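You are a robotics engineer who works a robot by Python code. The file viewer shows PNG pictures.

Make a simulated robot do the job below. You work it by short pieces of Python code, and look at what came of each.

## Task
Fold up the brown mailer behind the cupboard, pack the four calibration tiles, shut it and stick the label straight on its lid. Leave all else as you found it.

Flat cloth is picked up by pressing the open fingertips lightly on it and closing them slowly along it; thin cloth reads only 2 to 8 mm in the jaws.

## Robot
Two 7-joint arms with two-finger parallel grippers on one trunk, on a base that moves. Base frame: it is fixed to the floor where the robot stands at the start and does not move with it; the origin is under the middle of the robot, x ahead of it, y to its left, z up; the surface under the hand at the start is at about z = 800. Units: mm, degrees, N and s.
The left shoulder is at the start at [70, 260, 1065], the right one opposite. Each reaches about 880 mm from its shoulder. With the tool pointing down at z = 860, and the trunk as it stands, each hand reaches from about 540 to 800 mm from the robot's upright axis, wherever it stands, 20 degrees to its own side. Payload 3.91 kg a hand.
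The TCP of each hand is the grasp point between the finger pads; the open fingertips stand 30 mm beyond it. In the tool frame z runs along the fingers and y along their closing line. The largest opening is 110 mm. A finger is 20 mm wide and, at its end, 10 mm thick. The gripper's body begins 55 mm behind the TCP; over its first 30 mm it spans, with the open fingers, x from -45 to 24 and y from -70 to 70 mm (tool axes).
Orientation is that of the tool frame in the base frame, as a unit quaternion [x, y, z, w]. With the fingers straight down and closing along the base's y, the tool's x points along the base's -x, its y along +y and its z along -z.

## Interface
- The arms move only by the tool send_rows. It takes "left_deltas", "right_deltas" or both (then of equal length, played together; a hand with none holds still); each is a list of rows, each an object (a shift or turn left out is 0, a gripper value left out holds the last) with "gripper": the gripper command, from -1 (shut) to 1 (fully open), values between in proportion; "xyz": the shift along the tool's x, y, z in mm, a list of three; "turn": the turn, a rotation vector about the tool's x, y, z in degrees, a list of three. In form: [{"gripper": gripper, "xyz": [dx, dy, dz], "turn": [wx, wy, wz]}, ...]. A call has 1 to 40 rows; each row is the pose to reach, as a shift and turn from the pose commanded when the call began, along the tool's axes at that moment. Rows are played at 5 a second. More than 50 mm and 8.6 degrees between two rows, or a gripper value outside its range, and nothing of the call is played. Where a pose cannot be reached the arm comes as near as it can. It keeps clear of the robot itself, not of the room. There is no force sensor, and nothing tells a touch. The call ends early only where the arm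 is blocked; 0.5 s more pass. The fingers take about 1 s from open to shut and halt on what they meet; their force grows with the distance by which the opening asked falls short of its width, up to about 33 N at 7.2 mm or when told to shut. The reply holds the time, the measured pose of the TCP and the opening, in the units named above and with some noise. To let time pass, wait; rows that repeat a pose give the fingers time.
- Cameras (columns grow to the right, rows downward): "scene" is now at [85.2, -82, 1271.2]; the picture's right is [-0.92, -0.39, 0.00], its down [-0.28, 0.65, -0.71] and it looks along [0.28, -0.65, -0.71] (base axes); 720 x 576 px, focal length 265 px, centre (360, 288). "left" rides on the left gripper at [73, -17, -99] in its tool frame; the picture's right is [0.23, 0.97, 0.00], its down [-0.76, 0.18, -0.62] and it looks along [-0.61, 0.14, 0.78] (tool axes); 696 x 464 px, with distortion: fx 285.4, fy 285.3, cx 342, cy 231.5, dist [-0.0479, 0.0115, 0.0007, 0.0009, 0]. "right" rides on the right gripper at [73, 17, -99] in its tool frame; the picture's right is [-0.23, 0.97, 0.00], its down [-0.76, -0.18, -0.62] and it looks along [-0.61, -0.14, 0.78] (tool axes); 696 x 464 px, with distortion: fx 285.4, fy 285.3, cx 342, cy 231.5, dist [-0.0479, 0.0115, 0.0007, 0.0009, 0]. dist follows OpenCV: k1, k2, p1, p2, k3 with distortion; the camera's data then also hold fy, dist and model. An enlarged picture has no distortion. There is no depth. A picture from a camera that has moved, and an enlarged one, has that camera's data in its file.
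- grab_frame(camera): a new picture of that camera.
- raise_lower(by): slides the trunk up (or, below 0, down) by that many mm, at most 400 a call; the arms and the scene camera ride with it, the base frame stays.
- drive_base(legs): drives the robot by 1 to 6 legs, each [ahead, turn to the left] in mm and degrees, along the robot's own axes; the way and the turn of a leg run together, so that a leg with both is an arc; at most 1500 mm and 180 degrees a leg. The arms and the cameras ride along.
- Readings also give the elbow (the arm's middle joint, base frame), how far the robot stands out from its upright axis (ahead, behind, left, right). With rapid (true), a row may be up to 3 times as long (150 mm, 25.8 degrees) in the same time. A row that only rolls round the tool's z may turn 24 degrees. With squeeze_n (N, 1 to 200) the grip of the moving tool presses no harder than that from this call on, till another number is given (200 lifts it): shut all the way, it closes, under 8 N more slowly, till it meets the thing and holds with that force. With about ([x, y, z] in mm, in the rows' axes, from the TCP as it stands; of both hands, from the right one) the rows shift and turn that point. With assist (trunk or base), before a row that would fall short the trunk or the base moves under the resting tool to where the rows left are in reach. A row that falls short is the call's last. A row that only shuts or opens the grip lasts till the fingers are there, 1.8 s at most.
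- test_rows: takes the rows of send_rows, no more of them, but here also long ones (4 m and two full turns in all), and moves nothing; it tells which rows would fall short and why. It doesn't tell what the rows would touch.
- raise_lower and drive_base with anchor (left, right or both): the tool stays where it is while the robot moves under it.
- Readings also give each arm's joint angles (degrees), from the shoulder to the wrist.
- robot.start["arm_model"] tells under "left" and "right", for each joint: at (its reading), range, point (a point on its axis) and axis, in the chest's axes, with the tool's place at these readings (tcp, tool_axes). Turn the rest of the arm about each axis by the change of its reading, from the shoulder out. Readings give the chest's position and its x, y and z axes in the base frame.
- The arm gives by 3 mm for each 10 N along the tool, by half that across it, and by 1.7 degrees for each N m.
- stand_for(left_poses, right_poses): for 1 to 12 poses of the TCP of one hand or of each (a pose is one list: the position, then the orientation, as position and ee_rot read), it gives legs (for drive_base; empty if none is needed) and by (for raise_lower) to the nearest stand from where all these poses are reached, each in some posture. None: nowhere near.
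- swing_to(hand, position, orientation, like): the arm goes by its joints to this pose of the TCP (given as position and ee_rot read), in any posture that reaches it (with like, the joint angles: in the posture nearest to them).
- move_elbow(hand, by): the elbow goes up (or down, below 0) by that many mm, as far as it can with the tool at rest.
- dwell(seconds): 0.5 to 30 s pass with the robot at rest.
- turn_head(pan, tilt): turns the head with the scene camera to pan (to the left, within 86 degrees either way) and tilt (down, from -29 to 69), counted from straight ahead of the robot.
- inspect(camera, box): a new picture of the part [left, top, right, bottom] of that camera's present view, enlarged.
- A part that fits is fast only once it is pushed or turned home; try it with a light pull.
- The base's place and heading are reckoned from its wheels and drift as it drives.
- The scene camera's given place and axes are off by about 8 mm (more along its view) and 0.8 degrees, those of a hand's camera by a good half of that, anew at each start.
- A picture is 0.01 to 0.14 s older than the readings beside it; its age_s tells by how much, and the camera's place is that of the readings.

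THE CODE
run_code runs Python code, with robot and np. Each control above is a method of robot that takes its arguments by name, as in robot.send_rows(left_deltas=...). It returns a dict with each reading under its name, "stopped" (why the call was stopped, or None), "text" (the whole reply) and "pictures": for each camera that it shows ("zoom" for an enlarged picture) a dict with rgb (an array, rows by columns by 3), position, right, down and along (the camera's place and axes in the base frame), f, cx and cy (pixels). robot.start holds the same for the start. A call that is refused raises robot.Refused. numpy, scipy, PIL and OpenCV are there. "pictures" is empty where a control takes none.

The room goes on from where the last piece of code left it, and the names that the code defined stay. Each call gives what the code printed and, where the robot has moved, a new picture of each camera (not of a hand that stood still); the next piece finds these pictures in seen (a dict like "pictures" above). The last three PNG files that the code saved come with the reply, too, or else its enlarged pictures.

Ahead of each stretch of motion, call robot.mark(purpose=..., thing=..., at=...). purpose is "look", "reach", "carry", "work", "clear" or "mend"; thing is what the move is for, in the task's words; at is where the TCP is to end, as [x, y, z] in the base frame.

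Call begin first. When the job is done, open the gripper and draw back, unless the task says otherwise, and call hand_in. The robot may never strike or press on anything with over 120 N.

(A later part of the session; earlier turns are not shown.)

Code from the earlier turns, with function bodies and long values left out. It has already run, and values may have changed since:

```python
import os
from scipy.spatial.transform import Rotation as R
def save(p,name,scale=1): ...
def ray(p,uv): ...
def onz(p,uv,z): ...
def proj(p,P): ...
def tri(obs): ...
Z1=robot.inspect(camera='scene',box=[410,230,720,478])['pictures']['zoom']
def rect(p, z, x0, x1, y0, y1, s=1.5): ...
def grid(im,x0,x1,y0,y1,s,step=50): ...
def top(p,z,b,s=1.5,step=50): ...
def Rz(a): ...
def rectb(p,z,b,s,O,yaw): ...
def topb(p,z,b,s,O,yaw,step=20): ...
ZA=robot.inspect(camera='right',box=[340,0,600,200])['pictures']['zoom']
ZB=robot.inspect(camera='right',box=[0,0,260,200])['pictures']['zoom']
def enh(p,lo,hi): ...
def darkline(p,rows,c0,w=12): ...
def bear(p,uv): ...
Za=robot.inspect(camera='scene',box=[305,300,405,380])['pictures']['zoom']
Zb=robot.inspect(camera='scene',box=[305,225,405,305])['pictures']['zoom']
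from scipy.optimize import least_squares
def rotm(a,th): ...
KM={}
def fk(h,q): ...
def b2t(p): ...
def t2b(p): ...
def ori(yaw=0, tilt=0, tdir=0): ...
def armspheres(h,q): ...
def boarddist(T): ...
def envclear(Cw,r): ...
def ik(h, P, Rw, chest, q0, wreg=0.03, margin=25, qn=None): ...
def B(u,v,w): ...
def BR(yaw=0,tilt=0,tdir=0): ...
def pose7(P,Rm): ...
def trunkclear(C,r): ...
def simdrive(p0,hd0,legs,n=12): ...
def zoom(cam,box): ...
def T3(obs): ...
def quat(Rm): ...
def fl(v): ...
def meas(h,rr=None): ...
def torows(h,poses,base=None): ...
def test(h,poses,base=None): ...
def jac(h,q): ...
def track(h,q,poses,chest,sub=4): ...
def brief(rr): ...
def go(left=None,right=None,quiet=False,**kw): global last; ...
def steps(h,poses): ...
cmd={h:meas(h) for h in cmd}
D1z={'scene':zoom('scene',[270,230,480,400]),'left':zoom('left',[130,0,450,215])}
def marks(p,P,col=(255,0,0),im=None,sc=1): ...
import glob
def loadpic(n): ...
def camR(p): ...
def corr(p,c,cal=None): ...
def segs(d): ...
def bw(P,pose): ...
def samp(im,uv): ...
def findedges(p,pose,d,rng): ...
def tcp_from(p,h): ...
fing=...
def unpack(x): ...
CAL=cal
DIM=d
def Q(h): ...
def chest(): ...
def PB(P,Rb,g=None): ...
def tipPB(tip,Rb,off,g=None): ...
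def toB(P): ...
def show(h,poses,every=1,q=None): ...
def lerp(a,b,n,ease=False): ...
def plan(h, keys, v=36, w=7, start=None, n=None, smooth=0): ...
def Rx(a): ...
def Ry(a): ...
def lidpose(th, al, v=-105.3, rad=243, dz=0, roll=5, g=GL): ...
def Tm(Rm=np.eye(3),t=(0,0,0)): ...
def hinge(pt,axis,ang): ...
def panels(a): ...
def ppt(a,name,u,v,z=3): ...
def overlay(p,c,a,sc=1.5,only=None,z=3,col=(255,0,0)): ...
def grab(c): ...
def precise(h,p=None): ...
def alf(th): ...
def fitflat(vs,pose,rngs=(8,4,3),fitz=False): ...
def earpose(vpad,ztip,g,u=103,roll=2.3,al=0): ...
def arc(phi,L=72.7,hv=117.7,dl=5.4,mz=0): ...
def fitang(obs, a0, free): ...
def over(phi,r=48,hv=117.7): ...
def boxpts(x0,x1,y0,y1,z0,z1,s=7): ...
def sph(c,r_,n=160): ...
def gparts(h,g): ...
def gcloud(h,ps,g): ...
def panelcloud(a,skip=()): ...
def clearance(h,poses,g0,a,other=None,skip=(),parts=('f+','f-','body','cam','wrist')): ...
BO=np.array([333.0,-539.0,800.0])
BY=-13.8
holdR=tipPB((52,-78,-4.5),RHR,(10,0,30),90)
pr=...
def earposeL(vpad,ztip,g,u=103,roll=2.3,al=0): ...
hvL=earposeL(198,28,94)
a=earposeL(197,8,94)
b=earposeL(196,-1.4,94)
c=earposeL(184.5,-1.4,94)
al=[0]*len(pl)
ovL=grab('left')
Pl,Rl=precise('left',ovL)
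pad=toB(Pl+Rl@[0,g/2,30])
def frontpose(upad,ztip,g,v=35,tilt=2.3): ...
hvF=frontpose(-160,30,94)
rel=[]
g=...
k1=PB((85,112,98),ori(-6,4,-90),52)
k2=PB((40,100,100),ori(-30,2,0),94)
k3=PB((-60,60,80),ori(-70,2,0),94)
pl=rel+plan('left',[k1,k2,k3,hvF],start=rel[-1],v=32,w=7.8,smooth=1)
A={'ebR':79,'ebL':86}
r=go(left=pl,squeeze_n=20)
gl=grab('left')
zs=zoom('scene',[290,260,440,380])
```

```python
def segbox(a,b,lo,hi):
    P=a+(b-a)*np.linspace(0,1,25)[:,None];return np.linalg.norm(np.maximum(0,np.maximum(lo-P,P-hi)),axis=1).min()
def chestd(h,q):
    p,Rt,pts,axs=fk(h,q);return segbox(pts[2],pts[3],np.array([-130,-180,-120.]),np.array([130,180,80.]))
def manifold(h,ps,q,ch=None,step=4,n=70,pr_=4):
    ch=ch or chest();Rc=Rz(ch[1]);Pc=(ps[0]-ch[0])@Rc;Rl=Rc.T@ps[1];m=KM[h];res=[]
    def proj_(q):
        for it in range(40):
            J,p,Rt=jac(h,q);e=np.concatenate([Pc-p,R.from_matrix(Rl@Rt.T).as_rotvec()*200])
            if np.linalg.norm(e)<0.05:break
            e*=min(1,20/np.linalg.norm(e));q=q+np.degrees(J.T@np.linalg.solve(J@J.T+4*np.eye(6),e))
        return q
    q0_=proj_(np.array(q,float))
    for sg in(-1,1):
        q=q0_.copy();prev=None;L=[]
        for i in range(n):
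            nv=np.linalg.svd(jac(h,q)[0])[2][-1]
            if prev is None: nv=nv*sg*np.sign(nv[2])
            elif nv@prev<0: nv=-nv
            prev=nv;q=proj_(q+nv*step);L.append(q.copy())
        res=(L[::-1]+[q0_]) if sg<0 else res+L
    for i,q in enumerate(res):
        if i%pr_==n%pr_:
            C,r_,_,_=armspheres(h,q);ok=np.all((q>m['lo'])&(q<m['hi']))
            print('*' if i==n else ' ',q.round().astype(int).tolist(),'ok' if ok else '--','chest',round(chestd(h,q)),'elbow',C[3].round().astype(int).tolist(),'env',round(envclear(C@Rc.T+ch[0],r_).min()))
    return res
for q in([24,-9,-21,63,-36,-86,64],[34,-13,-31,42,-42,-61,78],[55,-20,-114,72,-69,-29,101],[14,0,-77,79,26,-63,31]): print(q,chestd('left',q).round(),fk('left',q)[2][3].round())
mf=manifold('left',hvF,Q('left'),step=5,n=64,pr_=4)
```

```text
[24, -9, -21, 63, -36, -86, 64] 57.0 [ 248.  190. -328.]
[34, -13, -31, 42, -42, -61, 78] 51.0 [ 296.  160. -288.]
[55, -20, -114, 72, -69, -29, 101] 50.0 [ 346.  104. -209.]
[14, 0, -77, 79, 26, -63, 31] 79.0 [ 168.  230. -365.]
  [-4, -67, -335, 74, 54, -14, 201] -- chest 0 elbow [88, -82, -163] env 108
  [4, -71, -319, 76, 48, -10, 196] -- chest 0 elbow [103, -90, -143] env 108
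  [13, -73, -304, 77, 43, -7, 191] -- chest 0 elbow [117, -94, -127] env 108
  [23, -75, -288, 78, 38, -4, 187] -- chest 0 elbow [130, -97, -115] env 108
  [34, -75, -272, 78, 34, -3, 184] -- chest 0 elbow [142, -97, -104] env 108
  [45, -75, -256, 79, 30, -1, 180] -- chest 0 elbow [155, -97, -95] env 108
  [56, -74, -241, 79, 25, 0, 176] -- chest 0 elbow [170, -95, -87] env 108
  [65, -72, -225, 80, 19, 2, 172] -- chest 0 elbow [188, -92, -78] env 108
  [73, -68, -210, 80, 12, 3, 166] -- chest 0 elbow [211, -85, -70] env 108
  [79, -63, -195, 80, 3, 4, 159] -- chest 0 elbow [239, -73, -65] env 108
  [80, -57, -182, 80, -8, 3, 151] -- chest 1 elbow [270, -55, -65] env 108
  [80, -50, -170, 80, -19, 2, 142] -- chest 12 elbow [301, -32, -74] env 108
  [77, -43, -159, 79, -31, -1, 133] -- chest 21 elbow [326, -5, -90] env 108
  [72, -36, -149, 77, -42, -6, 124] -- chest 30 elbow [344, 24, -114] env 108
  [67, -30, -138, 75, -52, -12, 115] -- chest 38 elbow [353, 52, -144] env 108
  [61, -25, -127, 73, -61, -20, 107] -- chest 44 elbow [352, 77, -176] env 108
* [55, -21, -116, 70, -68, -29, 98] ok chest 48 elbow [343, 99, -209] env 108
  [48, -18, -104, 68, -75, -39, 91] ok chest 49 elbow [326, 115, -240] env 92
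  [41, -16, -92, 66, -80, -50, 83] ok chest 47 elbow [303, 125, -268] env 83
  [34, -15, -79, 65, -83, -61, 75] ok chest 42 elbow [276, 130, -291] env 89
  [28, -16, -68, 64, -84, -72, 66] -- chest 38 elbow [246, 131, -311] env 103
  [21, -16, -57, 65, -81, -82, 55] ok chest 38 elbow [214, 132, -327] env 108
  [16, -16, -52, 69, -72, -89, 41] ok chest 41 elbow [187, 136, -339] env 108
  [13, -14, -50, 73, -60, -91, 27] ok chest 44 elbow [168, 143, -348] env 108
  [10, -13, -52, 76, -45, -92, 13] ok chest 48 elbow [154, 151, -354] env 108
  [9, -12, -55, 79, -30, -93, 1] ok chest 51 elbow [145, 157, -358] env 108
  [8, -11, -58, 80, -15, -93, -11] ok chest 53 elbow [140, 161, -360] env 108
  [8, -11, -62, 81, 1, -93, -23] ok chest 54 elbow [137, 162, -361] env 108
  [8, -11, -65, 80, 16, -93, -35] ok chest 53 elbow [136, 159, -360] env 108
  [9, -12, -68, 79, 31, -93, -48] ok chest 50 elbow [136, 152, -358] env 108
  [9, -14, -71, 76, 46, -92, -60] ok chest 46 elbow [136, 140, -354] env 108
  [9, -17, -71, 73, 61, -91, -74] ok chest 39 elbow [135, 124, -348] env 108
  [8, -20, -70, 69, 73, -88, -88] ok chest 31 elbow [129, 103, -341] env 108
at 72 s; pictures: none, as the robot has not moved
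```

```python
ch=chest();cur=tcp_from(gl,'left')
for dh in(-10,-18):
    q=Q('left');qr=Q('right')
    for f in np.linspace(0,1,7)[1:]:
        c2=(ch[0],ch[1]+dh*f);q=track('left',q,[cur],c2)[0][0];o_=track('right',qr,[cmd['right']],c2)[0];qr=o_[0]
    print('dh',dh,'left',q.round(),'right',qr.round(),o_[2].round())
    manifold('left',hvF,q,ch=c2,step=5,n=60,pr_=5)
```

```text
dh -10 left [  56.  -11. -112.   80.  -70.  -33.  111.] right [ 15.  -3. -17.  71. -10. -81.  13.] [129. 356. 861. 365.  75.]
  [7, -69, -317, 83, 50, -16, 199] -- chest 0 elbow [110, -86, -151] env 108
  [19, -72, -297, 85, 44, -13, 194] -- chest 0 elbow [129, -91, -130] env 108
  [32, -73, -278, 85, 38, -10, 189] -- chest 0 elbow [147, -93, -115] env 108
  [46, -73, -258, 86, 33, -8, 185] -- chest 0 elbow [166, -93, -101] env 108
  [59, -71, -238, 87, 27, -6, 181] -- chest 0 elbow [187, -90, -88] env 108
  [71, -68, -219, 87, 19, -5, 175] -- chest 0 elbow [214, -83, -75] env 108
  [79, -62, -200, 88, 8, -3, 168] -- chest 0 elbow [250, -68, -64] env 108
  [83, -53, -184, 88, -5, -3, 158] -- chest 7 elbow [292, -42, -60] env 108
  [82, -44, -169, 87, -19, -5, 148] -- chest 21 elbow [333, -5, -69] env 108
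  [78, -34, -155, 86, -33, -8, 138] -- chest 36 elbow [363, 38, -93] env 108
  [72, -25, -142, 84, -47, -14, 127] -- chest 49 elbow [379, 81, -128] env 108
  [64, -18, -128, 82, -59, -22, 117] ok chest 59 elbow [379, 121, -171] env 108
* [56, -12, -113, 79, -70, -32, 108] ok chest 64 elbow [363, 151, -215] env 108
  [46, -9, -98, 76, -79, -44, 100] ok chest 66 elbow [335, 170, -257] env 71
  [37, -8, -82, 74, -87, -56, 91] -- chest 62 elbow [298, 177, -292] env 60
  [29, -9, -66, 71, -93, -70, 83] -- chest 55 elbow [257, 172, -318] env 76
  [20, -12, -51, 70, -98, -84, 74] -- chest 48 elbow [216, 158, -335] env 104
  [13, -14, -39, 72, -92, -94, 58] -- chest 45 elbow [178, 149, -347] env 108
  [10, -13, -39, 77, -76, -96, 41] ok chest 50 elbow [155, 159, -356] env 108
  [7, -10, -41, 82, -58, -96, 25] ok chest 56 elbow [140, 172, -363] env 108
  [6, -8, -46, 85, -39, -95, 10] ok chest 61 elbow [131, 185, -367] env 108
  [6, -6, -51, 87, -20, -95, -4] ok chest 65 elbow [127, 194, -370] env 108
  [6, -5, -57, 88, 0, -95, -19] ok chest 67 elbow [127, 199, -370] env 108
  [7, -5, -62, 87, 20, -95, -33] ok chest 67 elbow [132, 197, -369] env 108
  [9, -6, -67, 85, 40, -95, -47] ok chest 64 elbow [139, 190, -367] env 108
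dh -18 left [  56.   -5. -111.   87.  -71.  -35.  118.] right [ 21.  -7. -24.  61. -10. -78.  12.] [131. 356. 861. 365.  75.]
  [8, -67, -316, 89, 52, -21, 201] -- chest 0 elbow [115, -80, -161] env 108
  [20, -70, -296, 90, 45, -18, 196] -- chest 0 elbow [136, -87, -139] env 108
  [34, -72, -277, 91, 40, -16, 192] -- chest 0 elbow [156, -89, -122] env 108
  [48, -71, -257, 92, 34, -14, 188] -- chest 0 elbow [176, -88, -106] env 108
  [61, -69, -237, 92, 28, -12, 184] -- chest 0 elbow [200, -84, -92] env 108
  [72, -65, -218, 93, 20, -10, 178] -- chest 0 elbow [230, -75, -77] env 108
  [80, -58, -200, 93, 9, -9, 171] -- chest 0 elbow [270, -56, -64] env 108
  [83, -49, -183, 93, -4, -8, 162] -- chest 14 elbow [314, -24, -59] env 108
  [82, -39, -168, 93, -18, -10, 153] -- chest 29 elbow [355, 20, -69] env 108
  [78, -28, -155, 92, -33, -13, 143] -- chest 46 elbow [384, 69, -93] env 108
  [72, -19, -141, 90, -47, -19, 133] ok chest 60 elbow [397, 119, -130] env 108
  [65, -11, -127, 88, -59, -26, 124] ok chest 71 elbow [393, 162, -174] env 108
* [56, -6, -112, 86, -71, -35, 116] ok chest 77 elbow [372, 194, -220] env 108
  [46, -3, -96, 83, -81, -45, 108] ok chest 78 elbow [339, 212, -263] env 69
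  [37, -2, -80, 81, -91, -57, 101] -- chest 76 elbow [299, 216, -299] env 49
  [28, -4, -64, 78, -100, -69, 95] -- chest 67 elbow [257, 205, -326] env 62
  [20, -9, -49, 74, -111, -82, 92] -- chest 57 elbow [219, 181, -340] env 93
  [18, -14, -38, 67, -126, -92, 99] -- chest 44 elbow [202, 149, -338] env 108
  [19, -18, -37, 60, -142, -97, 115] -- chest 35 elbow [208, 127, -328] env 108
  [20, -20, -39, 53, -157, -100, 133] -- chest 28 elbow [214, 110, -318] env 108
  [21, -22, -45, 49, -171, -101, 153] -- chest 22 elbow [215, 99, -311] env 108
  [21, -22, -51, 49, -185, -102, 172] -- chest 21 elbow [211, 93, -310] env 108
  [20, -22, -58, 52, -199, -100, 192] -- chest 24 elbow [201, 96, -316] env 108
  [18, -20, -62, 58, -213, -98, 210] -- chest 29 elbow [189, 105, -325] env 108
  [15, -18, -64, 65, -229, -94, 227] -- chest 35 elbow [172, 117, -337] env 108
at 72 s; pictures: none, as the robot has not moved
```

```python
def gog(left=None,right=None,**kw):
    a={}
    n=max(len(left or []),len(right or []))
    for h,ps in(('left',left),('right',right)):
        if ps: a[h+'_deltas']=torows(h,list(ps)+[ps[-1]]*(n-len(ps)))
    t=robot.test_rows(**a)['text']
    if 'every row is in reach' not in t: raise RuntimeError('NOT MOVED: '+t)
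    return go(left,right,**kw)
robot.mark(purpose='mend',thing='brown mailer front wall',at=fl(hvF[0]))
r=robot.drive_base(legs=[[0,-13]],anchor='both');last=r;brief(r)
gl=grab('left');precise('left',gl);precise('right')
ps=fitflat([('left',gl)],[*BO[:2],BY,802.7]);ps2=fitflat([('right',grab('right'))],[*BO[:2],BY,802.7])
save(overlay(gl,'left',A,1.5,z=2.7),'a0.png')
```

```text
left: P[ 237.1 -475.6  865.8] box[-108.3   38.7   65.8] err[6.  3.7 3.9] rot[0.  0.3 2.3] open 94.5 q[56, -9, -112, 83, -71, -33, 113] elbowT[ 456. -243. 1205.]
right: P[ 373.7 -629.8  833.1] box[ 61.2 -78.5  33.1] err[ 1.8 -0.5  6.8] rot[ 0.1 -0.1 -0.3] open 90.4 q[17, -5, -20, 69, -10, -82, 12] elbowT[ 168. -559. 1068.]
t 74.9 chest [-9.4, -280.2, 1419.5] base [-7.7, -281.0, -31.7] stopped None
left true-cmd (box) [6.49, 3.36, 2.73] rot [-0.01, 0.22, 2.45] box [-107.8   38.4   64.6]
right true-cmd (box) [2.31, -1.4, 7.06] rot [-0.0, 0.01, -0.3] box [ 61.7 -79.4  33.3]
fit [334.78, -540.73, -14.15, 802.7] [34] 0.23
fit [333.48, -535.66, -13.86, 802.7] [9] 0.13
at 75 s; pictures: scene, a0.png
```

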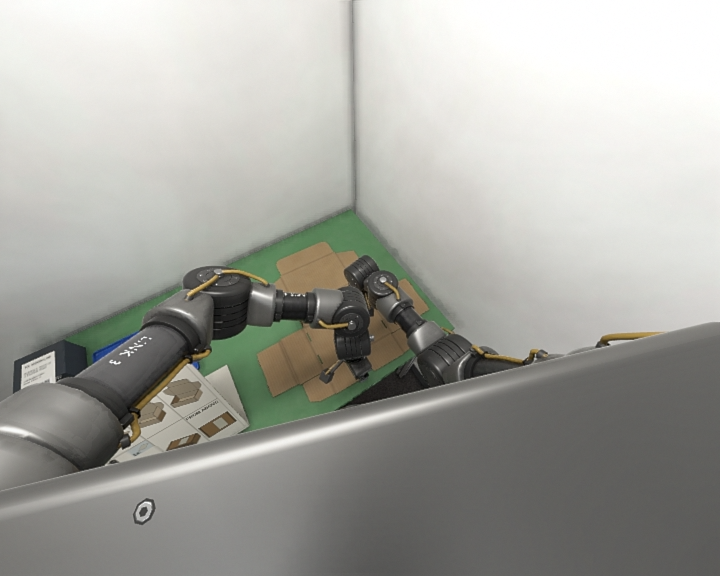

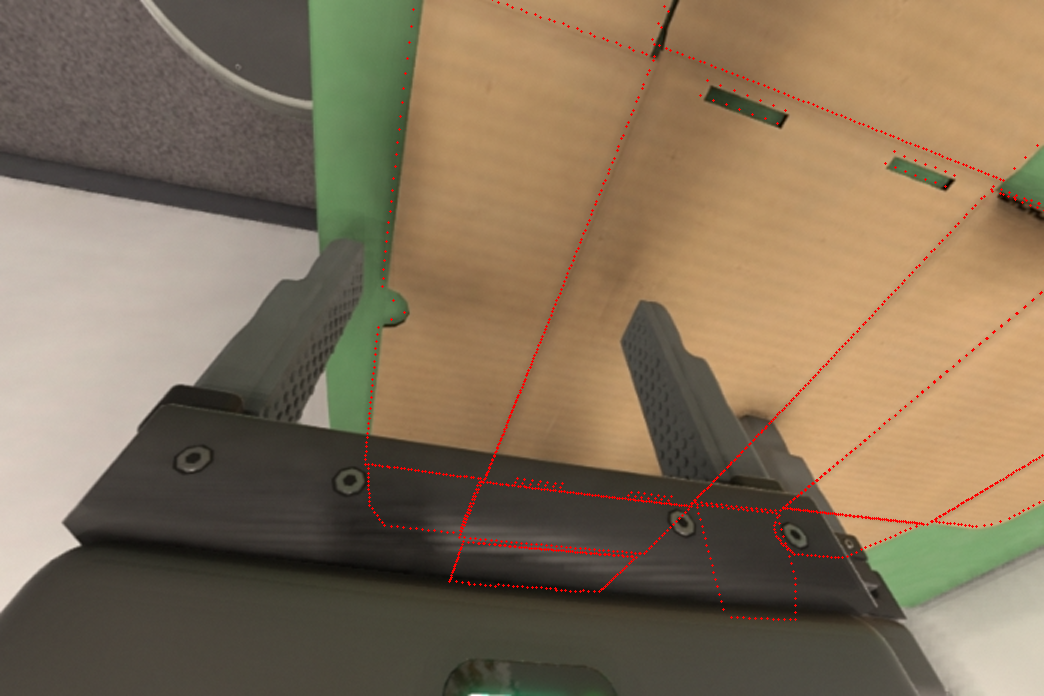

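```python
cmd['left']=tcp_from(gl,'left');cmd['right']=(cmd['right'][0]+Rz(BY)@[1.7,-0.6,0],cmd['right'][1])
grN=grab('right');zsN=zoom('scene',[240,225,450,410])
# all distinct stored hand views of the flat blank
allv=[];seenpos=set()
for f in sorted(glob.glob('pics/*_left.json')+glob.glob('pics/*_right.json')):
    p=loadpic(os.path.basename(f)[:-5]);c=f[9:-5];key=(c,tuple(np.round(p['position'])))
    if key in seenpos: continue
    seenpos.add(key);allv.append((int(f[5:8]),c,p))
print([(i,c[0],int(p['position'][2])) for i,c,p in allv])
```

```text
[(0, 'l', 1109), (0, 'r', 1090), (28, 'l', 1462), (28, 'r', 1445), (52, 'l', 1463), (52, 'r', 1061), (55, 'l', 1463), (55, 'r', 1062), (70, 'l', 934), (70, 'r', 880), (74, 'l', 880), (75, 'r', 849), (80, 'l', 881), (81, 'r', 963), (87, 'r', 959), (89, 'l', 881), (91, 'r', 930), (97, 'r', 972), (99, 'l', 881), (99, 'r', 975), (103, 'r', 950), (105, 'r', 972), (114, 'r', 925), (115, 'l', 960), (119, 'l', 945), (120, 'r', 925), (123, 'l', 963), (127, 'l', 962), (128, 'r', 925)]
at 75 s; pictures: 132_zoom.png
```

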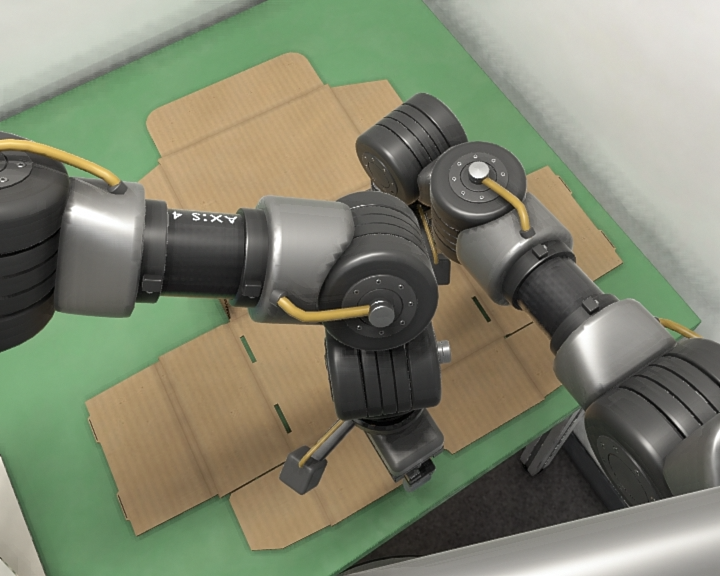

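```python
AV={(i,c[0]):(c,p) for i,c,p in allv}
groups=[[('scene',Z1),('scene',Za),('scene',Zb),('right',ZA),('right',ZB),AV[0,'r'],AV[0,'l'],AV[52,'r']],
 [('scene',D1z['scene']),('left',D1z['left']),AV[55,'r'],AV[70,'l'],AV[70,'r']],
 [AV[80,'l'],AV[81,'r'],AV[87,'r']],[AV[97,'r'],AV[99,'r'],AV[99,'l'],AV[103,'r'],AV[105,'r']],[AV[114,'r'],AV[115,'l']],[AV[119,'l'],AV[120,'r'],AV[123,'l']],[AV[127,'l'],AV[128,'r'],('scene',zsN)]]
g0=[[324.7,-545.6,-15.56],[330.2,-538.5,-15.15],[331.8,-539.5,-14],[333,-539,-13.8],[333,-539,-13.6],[333,-540,-13.9],[334.5,-540,-14]]
keys=['tuck_u','tuck_v','df_u0','df_u1','df_v','ear_v','in_v','in_u0','in_u1','fr_u','slot_v0','slot_v1']
x=np.concatenate([CAL['scene'],CAL['left'],CAL['right'],np.ravel(g0),[DIM[k] for k in keys],[9.7,29.9,802.7]]);x0=x.copy();ng=len(g0)
def unp(x): return {c:x[6*i:6*i+6] for i,c in enumerate(('scene','left','right'))},[np.r_[x[18+3*k:21+3*k],x[-1]] for k in range(ng)],{**DIM,**dict(zip(keys,x[18+3*ng:-3]))}
views=[(c,p,k) for k,g_ in enumerate(groups) for c,p in g_]
for rng in(6,4,3,3):
    cal,bp,d=unp(x);E=[findedges(corr(p,c,cal[c]),bp[k],d,rng) for c,p,k in views]
    def resid(x):
        cal,bp,d=unp(x);S=segs(d);out=[]
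        for (c,p,k),e in zip(views,E):
            if not e: continue
            pc=corr(p,c,cal[c]);Pw=onz(pc,[t[2] for t in e],bp[k][3]);Pb=(Pw-[bp[k][0],bp[k][1],bp[k][3]])@Rz(bp[k][2])
            A_=np.array([S[t[0]][0] for t in e]);Dv=np.array([S[t[0]][1] for t in e])-A_;Dv/=np.linalg.norm(Dv,axis=1,keepdims=True)
            dd=Pw-pc['position'];dist=np.linalg.norm(dd,axis=1);sig=(0.3+0.35*dist/p['f'])*np.sqrt(dist/np.abs(dd[:,2]))*(1.5 if c=='scene' else 1)
            out.append(np.cross(Dv,Pb-A_)[:,2]/sig)
        for h,p,pt,uv in fing:
            P,Rm=tcp_from(p,h);out.append((proj(corr(p,h,cal[h]),P+Rm@[pt[0]/10*x[-3],pt[1],x[-2]])[0]-uv)/2)
        out.append(x[:18]/np.r_[[6,6,9,.6,.6,.6],[4,4,5,.4,.4,.4],[4,4,5,.4,.4,.4]]);out.append((x[18+3*ng:-3]-x0[18+3*ng:-3])/2);out.append((x[-3:]-x0[-3:])/[0.3,0.3,0.1]);out.append((x[18:18+3*ng]-x0[18:18+3*ng])/10)
        return np.concatenate(out)
    s=least_squares(resid,x,loss='soft_l1');x=s.x
print([len(e) for e in E],np.sqrt(np.mean(s.fun**2)))
cal,bp,d=unp(x);print({c:v.round(2).tolist() for c,v in cal.items()});print([b.round(1).tolist() for b in bp]);print({k:round(float(v),1) for k,v in d.items()},x[-3:])
```

```text
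[129, 40, 49, 31, 25, 56, 6, 18, 129, 107, 24, 35, 23, 16, 27, 21, 14, 19, 19, 15, 16, 14, 27, 14, 10, 28, 29, 16, 116] 0.4986650454132609
{'scene': [0.91, -1.24, 1.48, -0.01, 0.28, 0.27], 'left': [3.06, -3.54, -2.62, -0.35, 0.33, 0.11], 'right': [-3.38, 1.98, 1.26, 0.59, 0.05, 0.11]}
[[324.3, -545.4, -15.5, 802.7], [331.3, -539.3, -15.1, 802.7], [332.9, -539.7, -14.2, 802.7], [333.2, -539.2, -13.7, 802.7], [333.1, -538.9, -13.6, 802.7], [332.6, -540.1, -13.9, 802.7], [334.6, -540.5, -14.1, 802.7]]
{'tuck_u': 370.4, 'tuck_v': 105.3, 'df_u0': 294.9, 'df_u1': 271.5, 'df_v': 175.6, 'ear_v': 189.9, 'in_v': 275.7, 'in_u0': 73.6, 'in_u1': 71.0, 'fr_u': 151.7, 'slot_v0': 112.0, 'slot_v1': 116.5, 'slot_u0': 25.0, 'slot_u1': 56.5, 'out_u': 78.0} [  9.7  28.4 802.7]
at 75 s; pictures: none, as the robot has not moved
```

```python
CAL=cal;DIM=d;BO=np.array([334.6,-540.5,800.0]);BY=-14.1
a=frontpose(-158,8,94);b=frontpose(-157.5,-1.6,94);c=frontpose(-145,-1.6,94)
pl=lerp(cmd['left'],a,2)+lerp(a,b,2)+lerp(b,c,3)+[c];al=[0]*len(pl)
for ph,dl,mz in[(1.5,6.7,0.5),(4,6.7,0.5),(8,6.4,0.7),(14,6,1),(21,5.3,1.5),(29,4.5,2),(38,4,3),(47,3.3,4),(56,2.6,5),(65,2,8)]:
    v,z_=arc(ph,L=75.2,hv=76.5,dl=dl,mz=mz);pl.append(frontpose(-v,z_,94));al.append(ph)
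for ph,g,ro in[(73,84,3),(86,70,4),(100,56,5),(116,46,6),(132,44,7),(146,44,8),(157,44,8),(164,44,8),(168,44,8)]:
    v,z_=over(ph,r=54 if ph>90 else 58,hv=76.5);pl.append(frontpose(-v,z_,g,tilt=ro));al.append(ph)
show('left',pl,6);clearance('left',pl,94,[{**A,'front':x} for x in al],(cmd['right'],90),skip=('base',),parts=('f+','body','cam'))
clearance('right',[cmd['right']]*len(al),90,[{**A,'front':x} for x in al],skip=('base','back','outR','ebR'))
robot.mark(purpose='work',thing='brown mailer front wall',at=fl(pl[-1][0]))
r=gog(left=pl,squeeze_n=20)
ovL=grab('left');Pl,Rl=precise('left',ovL);precise('right');g=r['left_opening'];pad=toB(Pl+Rl@[0,-g/2,30]);print('pad',pad,'phi',np.degrees(np.arctan2(pad[2]-1.5,-(pad[0]+76.5))))
save(overlay(ovL,'left',{**A,'front':167},1.2,only=['front','ef','base']),'a0.png')
```

```text
l 5 [-103.   35.   30.] [54, -10, -115, 75, -64, -32, 104] e 0.0 clr [272, 356, 442, 101, 77] trunk 38
l 11 [-98.  35.  49.] [56, -9, -113, 79, -67, -32, 106] e 0.1 clr [270, 347, 441, 106, 95] trunk 44
l 17 [-62.  35.  93.] [62, -6, -109, 84, -72, -28, 108] e 0.0 clr [269, 319, 439, 123, 139] trunk 59
l 23 [-15.  35.  66.] [61, -6, -113, 75, -66, -31, 100] e 0.0 clr [272, 320, 439, 119, 107] trunk 58
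l 26 [-6. 35. 47.] [60, -7, -114, 71, -62, -30, 96] e 0.0 clr [275, 326, 439, 113, 88] trunk 55
left {'f+': (13, 'front', 3), 'hand': (23, 'wrist', 26), 'body': (65, 'front', 20), 'table': (83, 'body', 7), 'cam': (94, 'front', 20)}
right {'f+': (53, 'front', 26), 'f-': (53, 'front', 26), 'body': (57, 'front', 23), 'table': (79, 'body', 26), 'cam': (33, 'front', 21), 'wrist': (89, 'front', 22)}
left: P[ 337.3 -504.5  846.9] box[-6.2 35.6 46.9] err[0.2 0.6 0. ] rot[ 0.1  0.1 -0.2] open 44.4 q[59, -6, -113, 71, -63, -30, 95] elbowT[ 477. -231. 1218.]
right: P[ 374.3 -630.8  833.3] box[ 60.5 -77.9  33.3] err[ 1.  -0.7  7. ] rot[ 0.1 -0.1 -0.5] open 90.5 q[17, -5, -20, 69, -10, -82, 12] elbowT[ 169. -558. 1070.]
t 81.4 chest [-7.5, -280.7, 1420.3] base [-7.7, -281.0, -31.7] stopped None
["left joints allow a turn about the tool's z of: [140.0, -180.0]"]
left true-cmd (box) [-0.21, -0.37, -0.59] rot [-0.12, 0.19, -0.21] box [-6.6 34.6 46.3]
right true-cmd (box) [0.85, -0.03, 7.26] rot [0.02, 0.08, -0.44] box [ 60.4 -77.2  33.5]
pad [-24.5  34.6  13.5] phi 166.96428428899995
at 81 s; pictures: scene, left, a0.png
```

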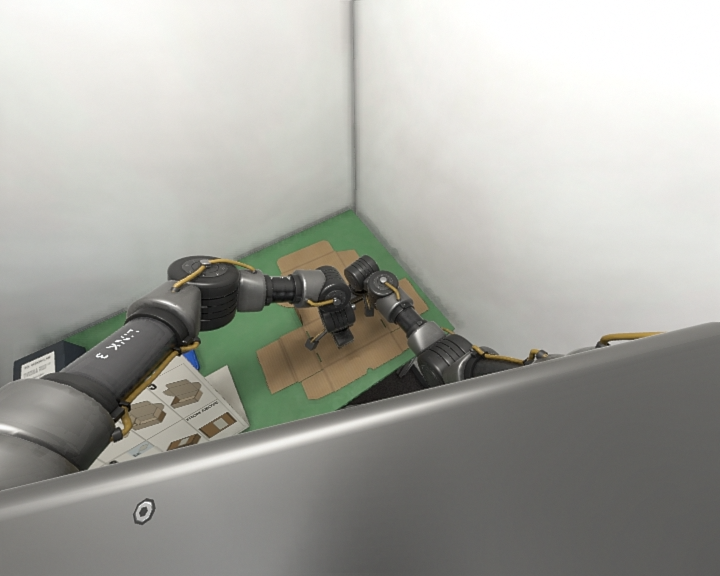

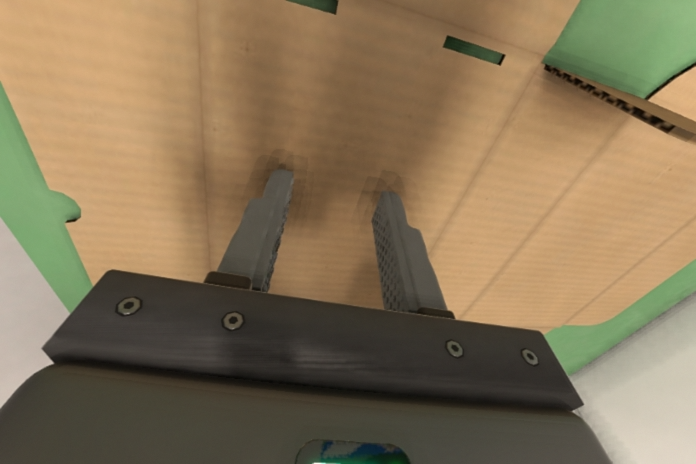

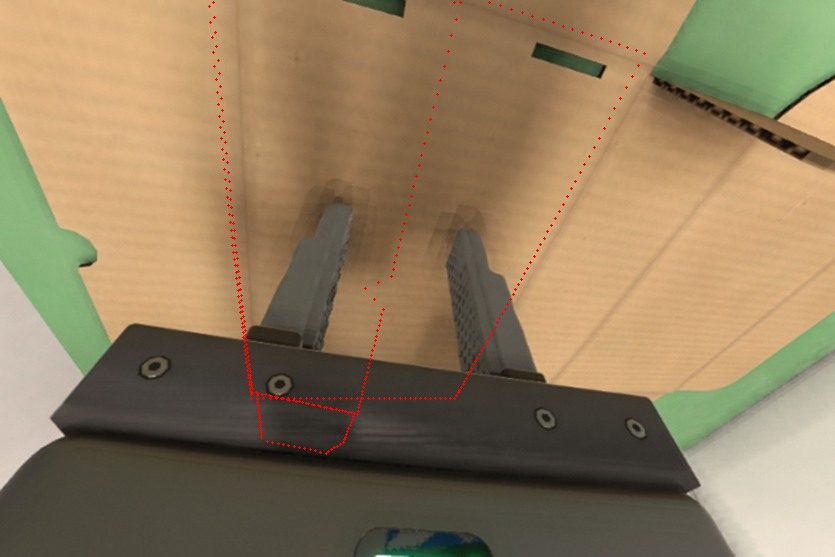

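```python
zs=zoom('scene',[240,225,450,410]);gr=grab('right')
p1=fitflat([('scene',zsN)],[*BO[:2],BY,802.7]);p2=fitflat([('scene',zs)],[*BO[:2],BY,802.7],rngs=(10,6,3));p3=fitflat([('left',ovL),('right',gr),('scene',zs)],p2,rngs=(5,3))
BO=np.array([p3[0],p3[1],800.]);BY=p3[2]
save(overlay(zs,'scene',A,1.5,z=2.7),'a0.png');save(overlay(gr,'right',A,1.5,z=2.7),'a1.png');save(overlay(ovL,'left',A,1.5,z=2.7),'a2.png')
```

```text
fit [334.75, -540.4, -14.08, 802.7] [117] 0.2
fit [341.01, -542.52, -14.93, 802.7] [115] 0.24
fit [340.83, -542.47, -14.96, 802.7] [21, 14, 115] 0.92
at 81 s; pictures: a0.png, a1.png, a2.png
```

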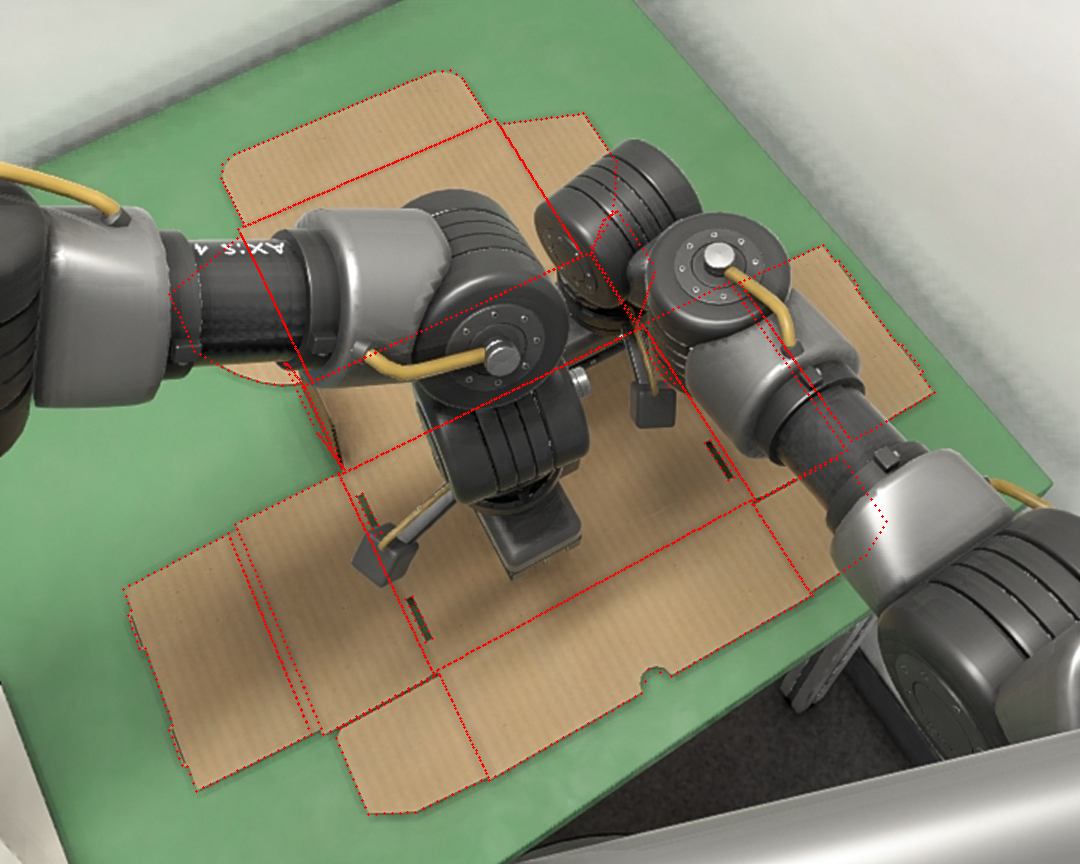

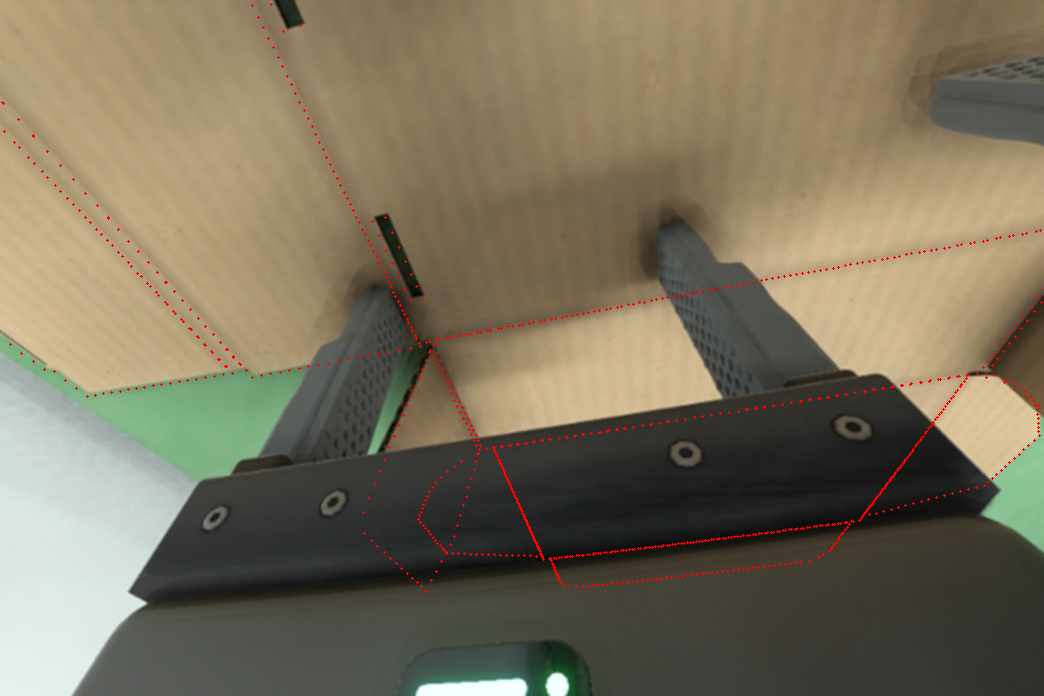

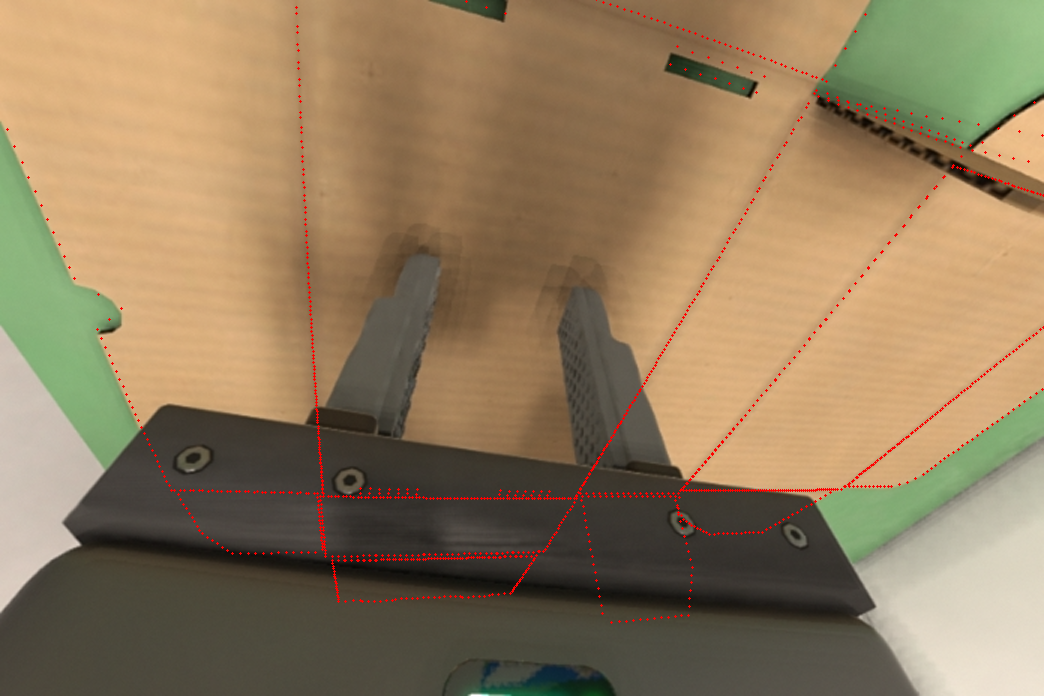

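```python
hv=frontpose(-159,14,94);b=frontpose(-157,-1.6,94);c=frontpose(-147.7,-1.6,94)
pl=plan('left',[frontpose(-60,28,94,tilt=5),frontpose(-150,24,94),hv],v=34,smooth=1)+lerp(hv,b,2)
robot.mark(purpose='mend',thing='brown mailer front wall',at=fl(c[0]))
r=gog(left=pl,quiet=True,squeeze_n=20)
def padL(p=None,g=None):
    P,Rm=precise('left',p);g=g or last['left_opening'];print('   g',g,'near pad',toB(P+Rm@[0,-g/2,30]),'far pad',toB(P+Rm@[0,g/2,30]))
padL();precise('right')
r=go(left=lerp(b,c,2),quiet=True);print(r['t']);f1=grab('left');padL(f1);precise('right');s1=zoom('scene',[240,225,450,410])
z1=zoom('left',[180,120,320,240])
fitflat([('scene',s1)],[*BO[:2],BY,802.7],rngs=(6,3));print(BO,BY)
save(z1,'a0.png',1.3)
```

```text
left true-cmd (box) [-0.33, 1.32, 0.17] rot [-0.15, 0.04, -0.19] box [-111.6   36.3   30.4]
   g 94.4 near pad [-157.5   36.4   -1.4] far pad [-63.2  36.1   2.3]
right true-cmd (box) [0.7, -0.02, 7.32] rot [0.02, 0.11, -0.42] box [ 54.9 -76.   33.6]
83.6
left true-cmd (box) [-4.28, 1.72, 1.39] rot [-0.24, 0.61, -0.22] box [-106.2   36.7   31.7]
   g 95.0 near pad [-152.8   36.8    0.3] far pad [-57.9  36.4   3.1]
right true-cmd (box) [0.43, -1.26, 7.56] rot [-0.02, 0.02, -0.3] box [ 54.6 -77.3  33.8]
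fit [341.13, -542.38, -15.0, 802.7] [118] 0.23
[ 340.8 -542.5  800. ] -14.962443749139775
at 84 s; pictures: scene, left, a0.png
```

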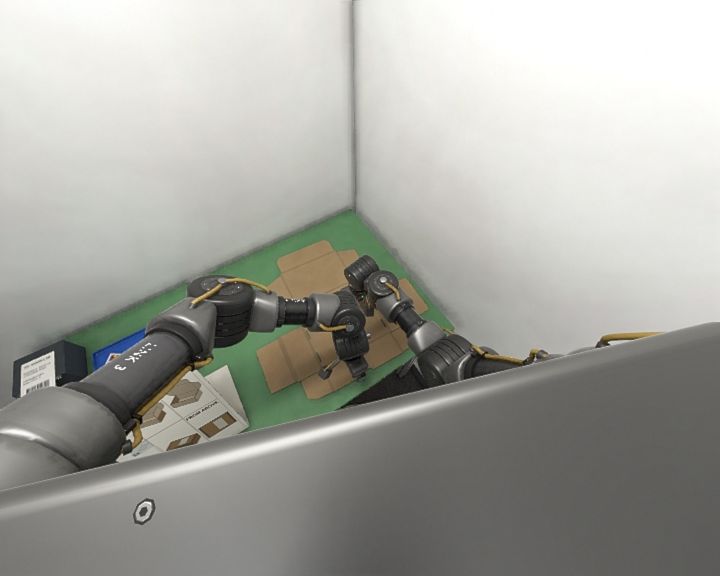

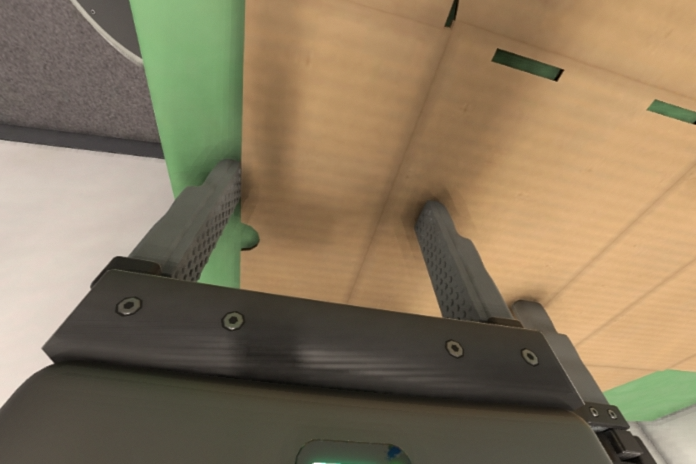

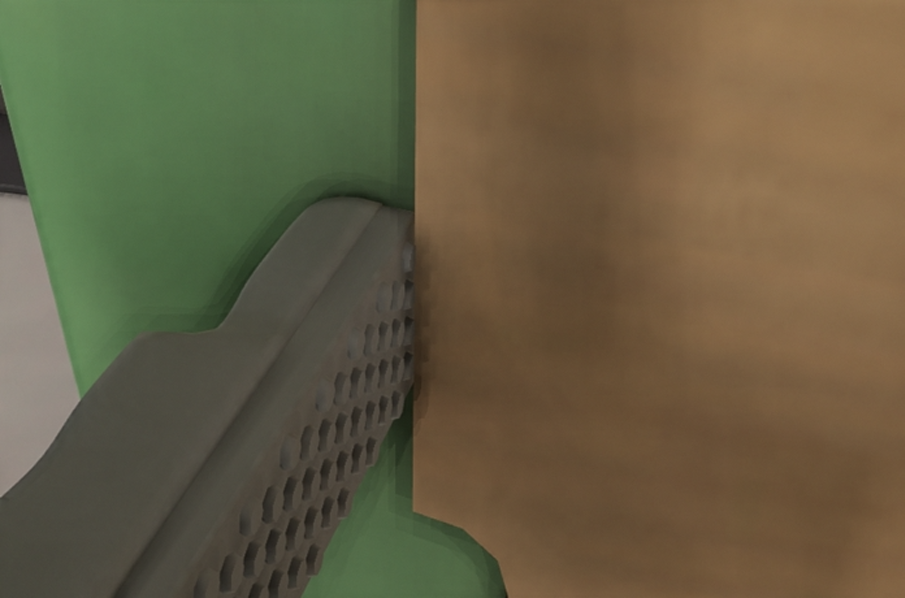

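```python
def edgex(p,row=150,x0=200,x1=330):
    im=np.asarray(p['rgb']).astype(float)[row-2:row+3,x0:x1].mean(0);k=np.where(im[:,0]>im[:,1]*1.12)[0]
    return x0+k[0] if len(k) else None
print('edge px',edgex(f1));ims=[z1['rgb']]
robot.mark(purpose='work',thing='brown mailer front wall',at=fl(frontpose(-143,24,94)[0]))
for grp in([(0,4.5,-3),(2,4.5,1)],[(4,4.5,1),(7,4.5,1)],[(12,4.3,1.2),(20,4,1.5)]):
    pl=[]
    for ph,dl,mz in grp:
        v,z_=arc(ph,L=75.2,hv=76.5,dl=dl,mz=mz);pl.append(frontpose(-v,z_ if ph else -3,94))
    r=go(left=pl,quiet=True);f=grab('left');padL(f);precise('right');e=edgex(f);print('t',r['t'],'edge px',e);ims.append(zoom('left',[180,120,320,240])['rgb'])
    if e is None or abs(e-edgex(f1))>7: break
while len(ims)<4: ims.append(ims[-1]*0)
save(np.vstack([np.hstack(ims[:2]),np.hstack(ims[2:])]),'a0.png')
```

```text
edge px 242
left true-cmd (box) [-1.07, 1.23, -1.37] rot [-0.02, 0.17, -0.28] box [-102.5   36.2   32.1]
   g 94.8 near pad [-148.8   36.4    0.4] far pad [-54.   36.    3.9]
right true-cmd (box) [1.5, -1.11, 6.97] rot [-0.07, 0.09, -0.43] box [ 55.7 -77.1  33.2]
t 84.4 edge px 242
left true-cmd (box) [-1.53, 2.13, -1.73] rot [-0.05, 0.03, -0.32] box [-102.6   37.1   38.3]
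   g 94.8 near pad [-148.8   37.4    6.5] far pad [-54.   36.8  10.2]
right true-cmd (box) [1.49, -1.0, 7.46] rot [-0.07, 0.03, -0.41] box [ 55.7 -77.   33.7]
t 85.3 edge px 242
left true-cmd (box) [-2.87, 1.48, -0.67] rot [-0.06, 0.1, -0.33] box [-100.8   36.5   55.5]
   g 95.2 near pad [-147.2   36.7   23.7] far pad [-52.1  36.2  27.3]
right true-cmd (box) [1.56, -0.73, 9.74] rot [-0.0, -0.11, -0.41] box [ 55.7 -76.7  36. ]
t 86.1 edge px 243
at 86 s; pictures: scene, left, a0.png
```

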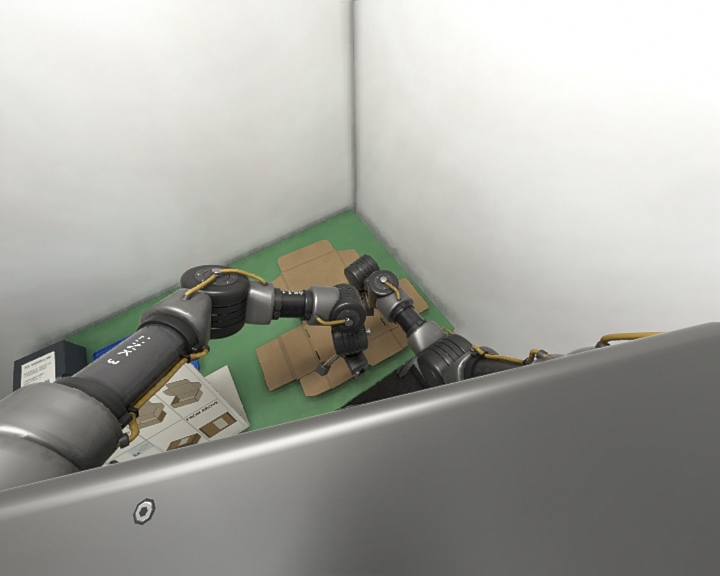

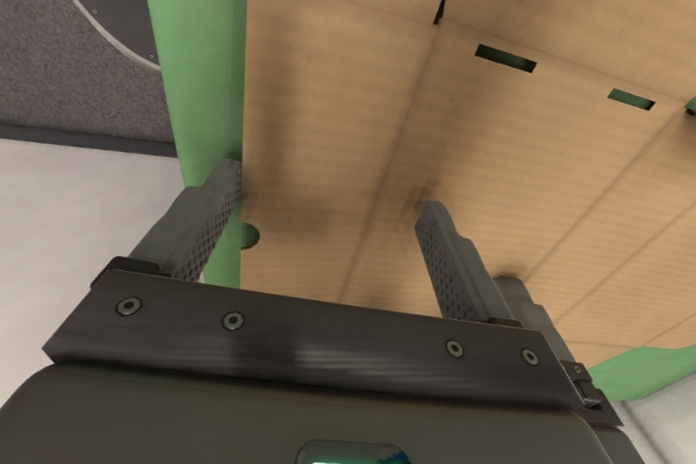

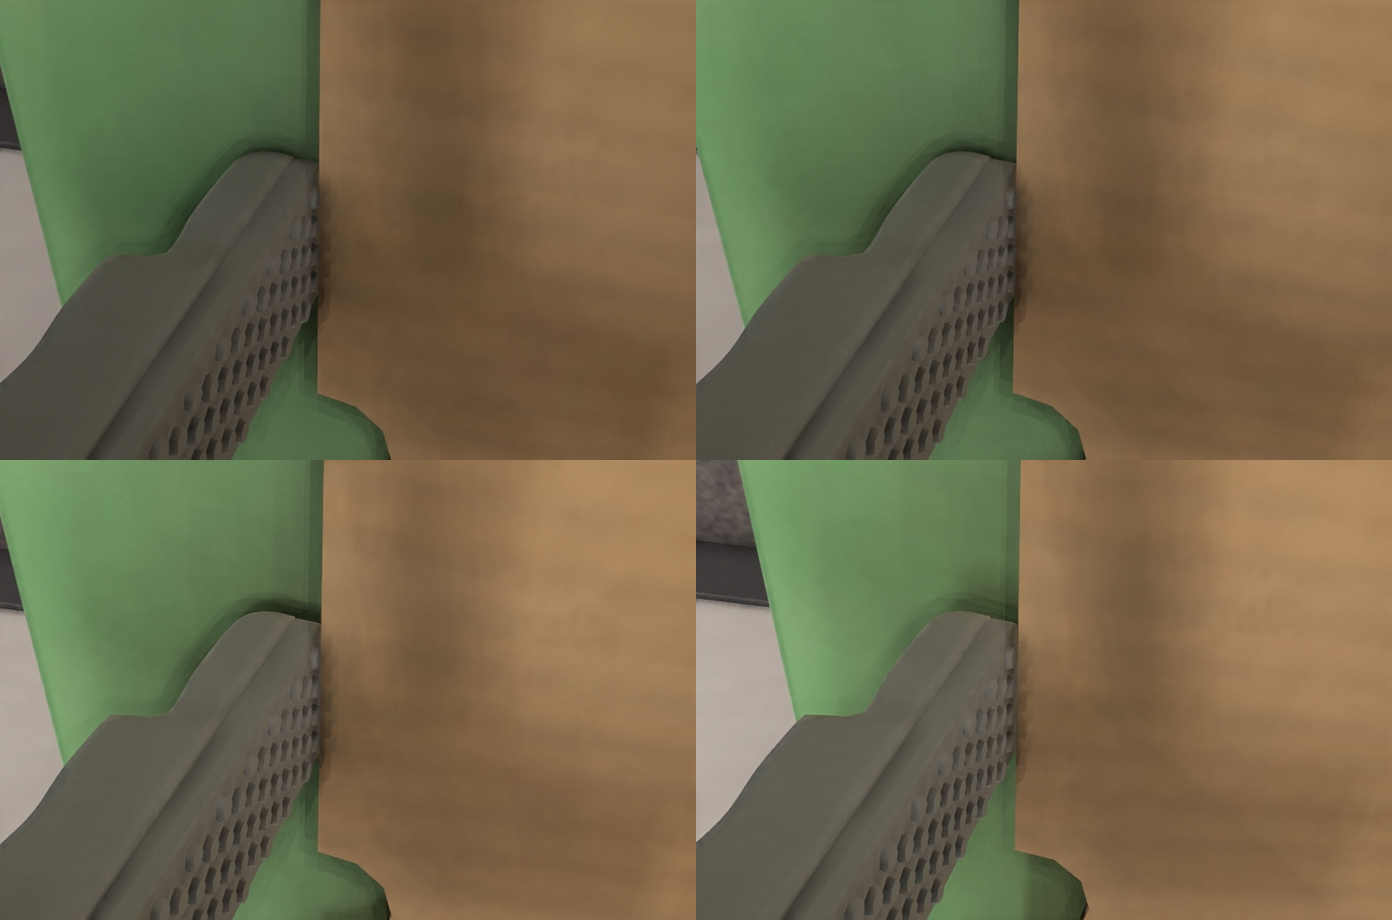

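```python
zs=zoom('scene',[240,290,420,410]);fL=seen['left'];zl=zoom('left',[380,0,696,160])
save(overlay(zs,'scene',A,1.5,z=2.7),'a0.png');save(zl,'a1.png',1.5)
o1=corr(fL,'left');o2=corr(zs,'scene')
print(toB(o1['position']))
```

```text
[-119.1  114.7  153.6]
at 86 s; pictures: a0.png, a1.png
```

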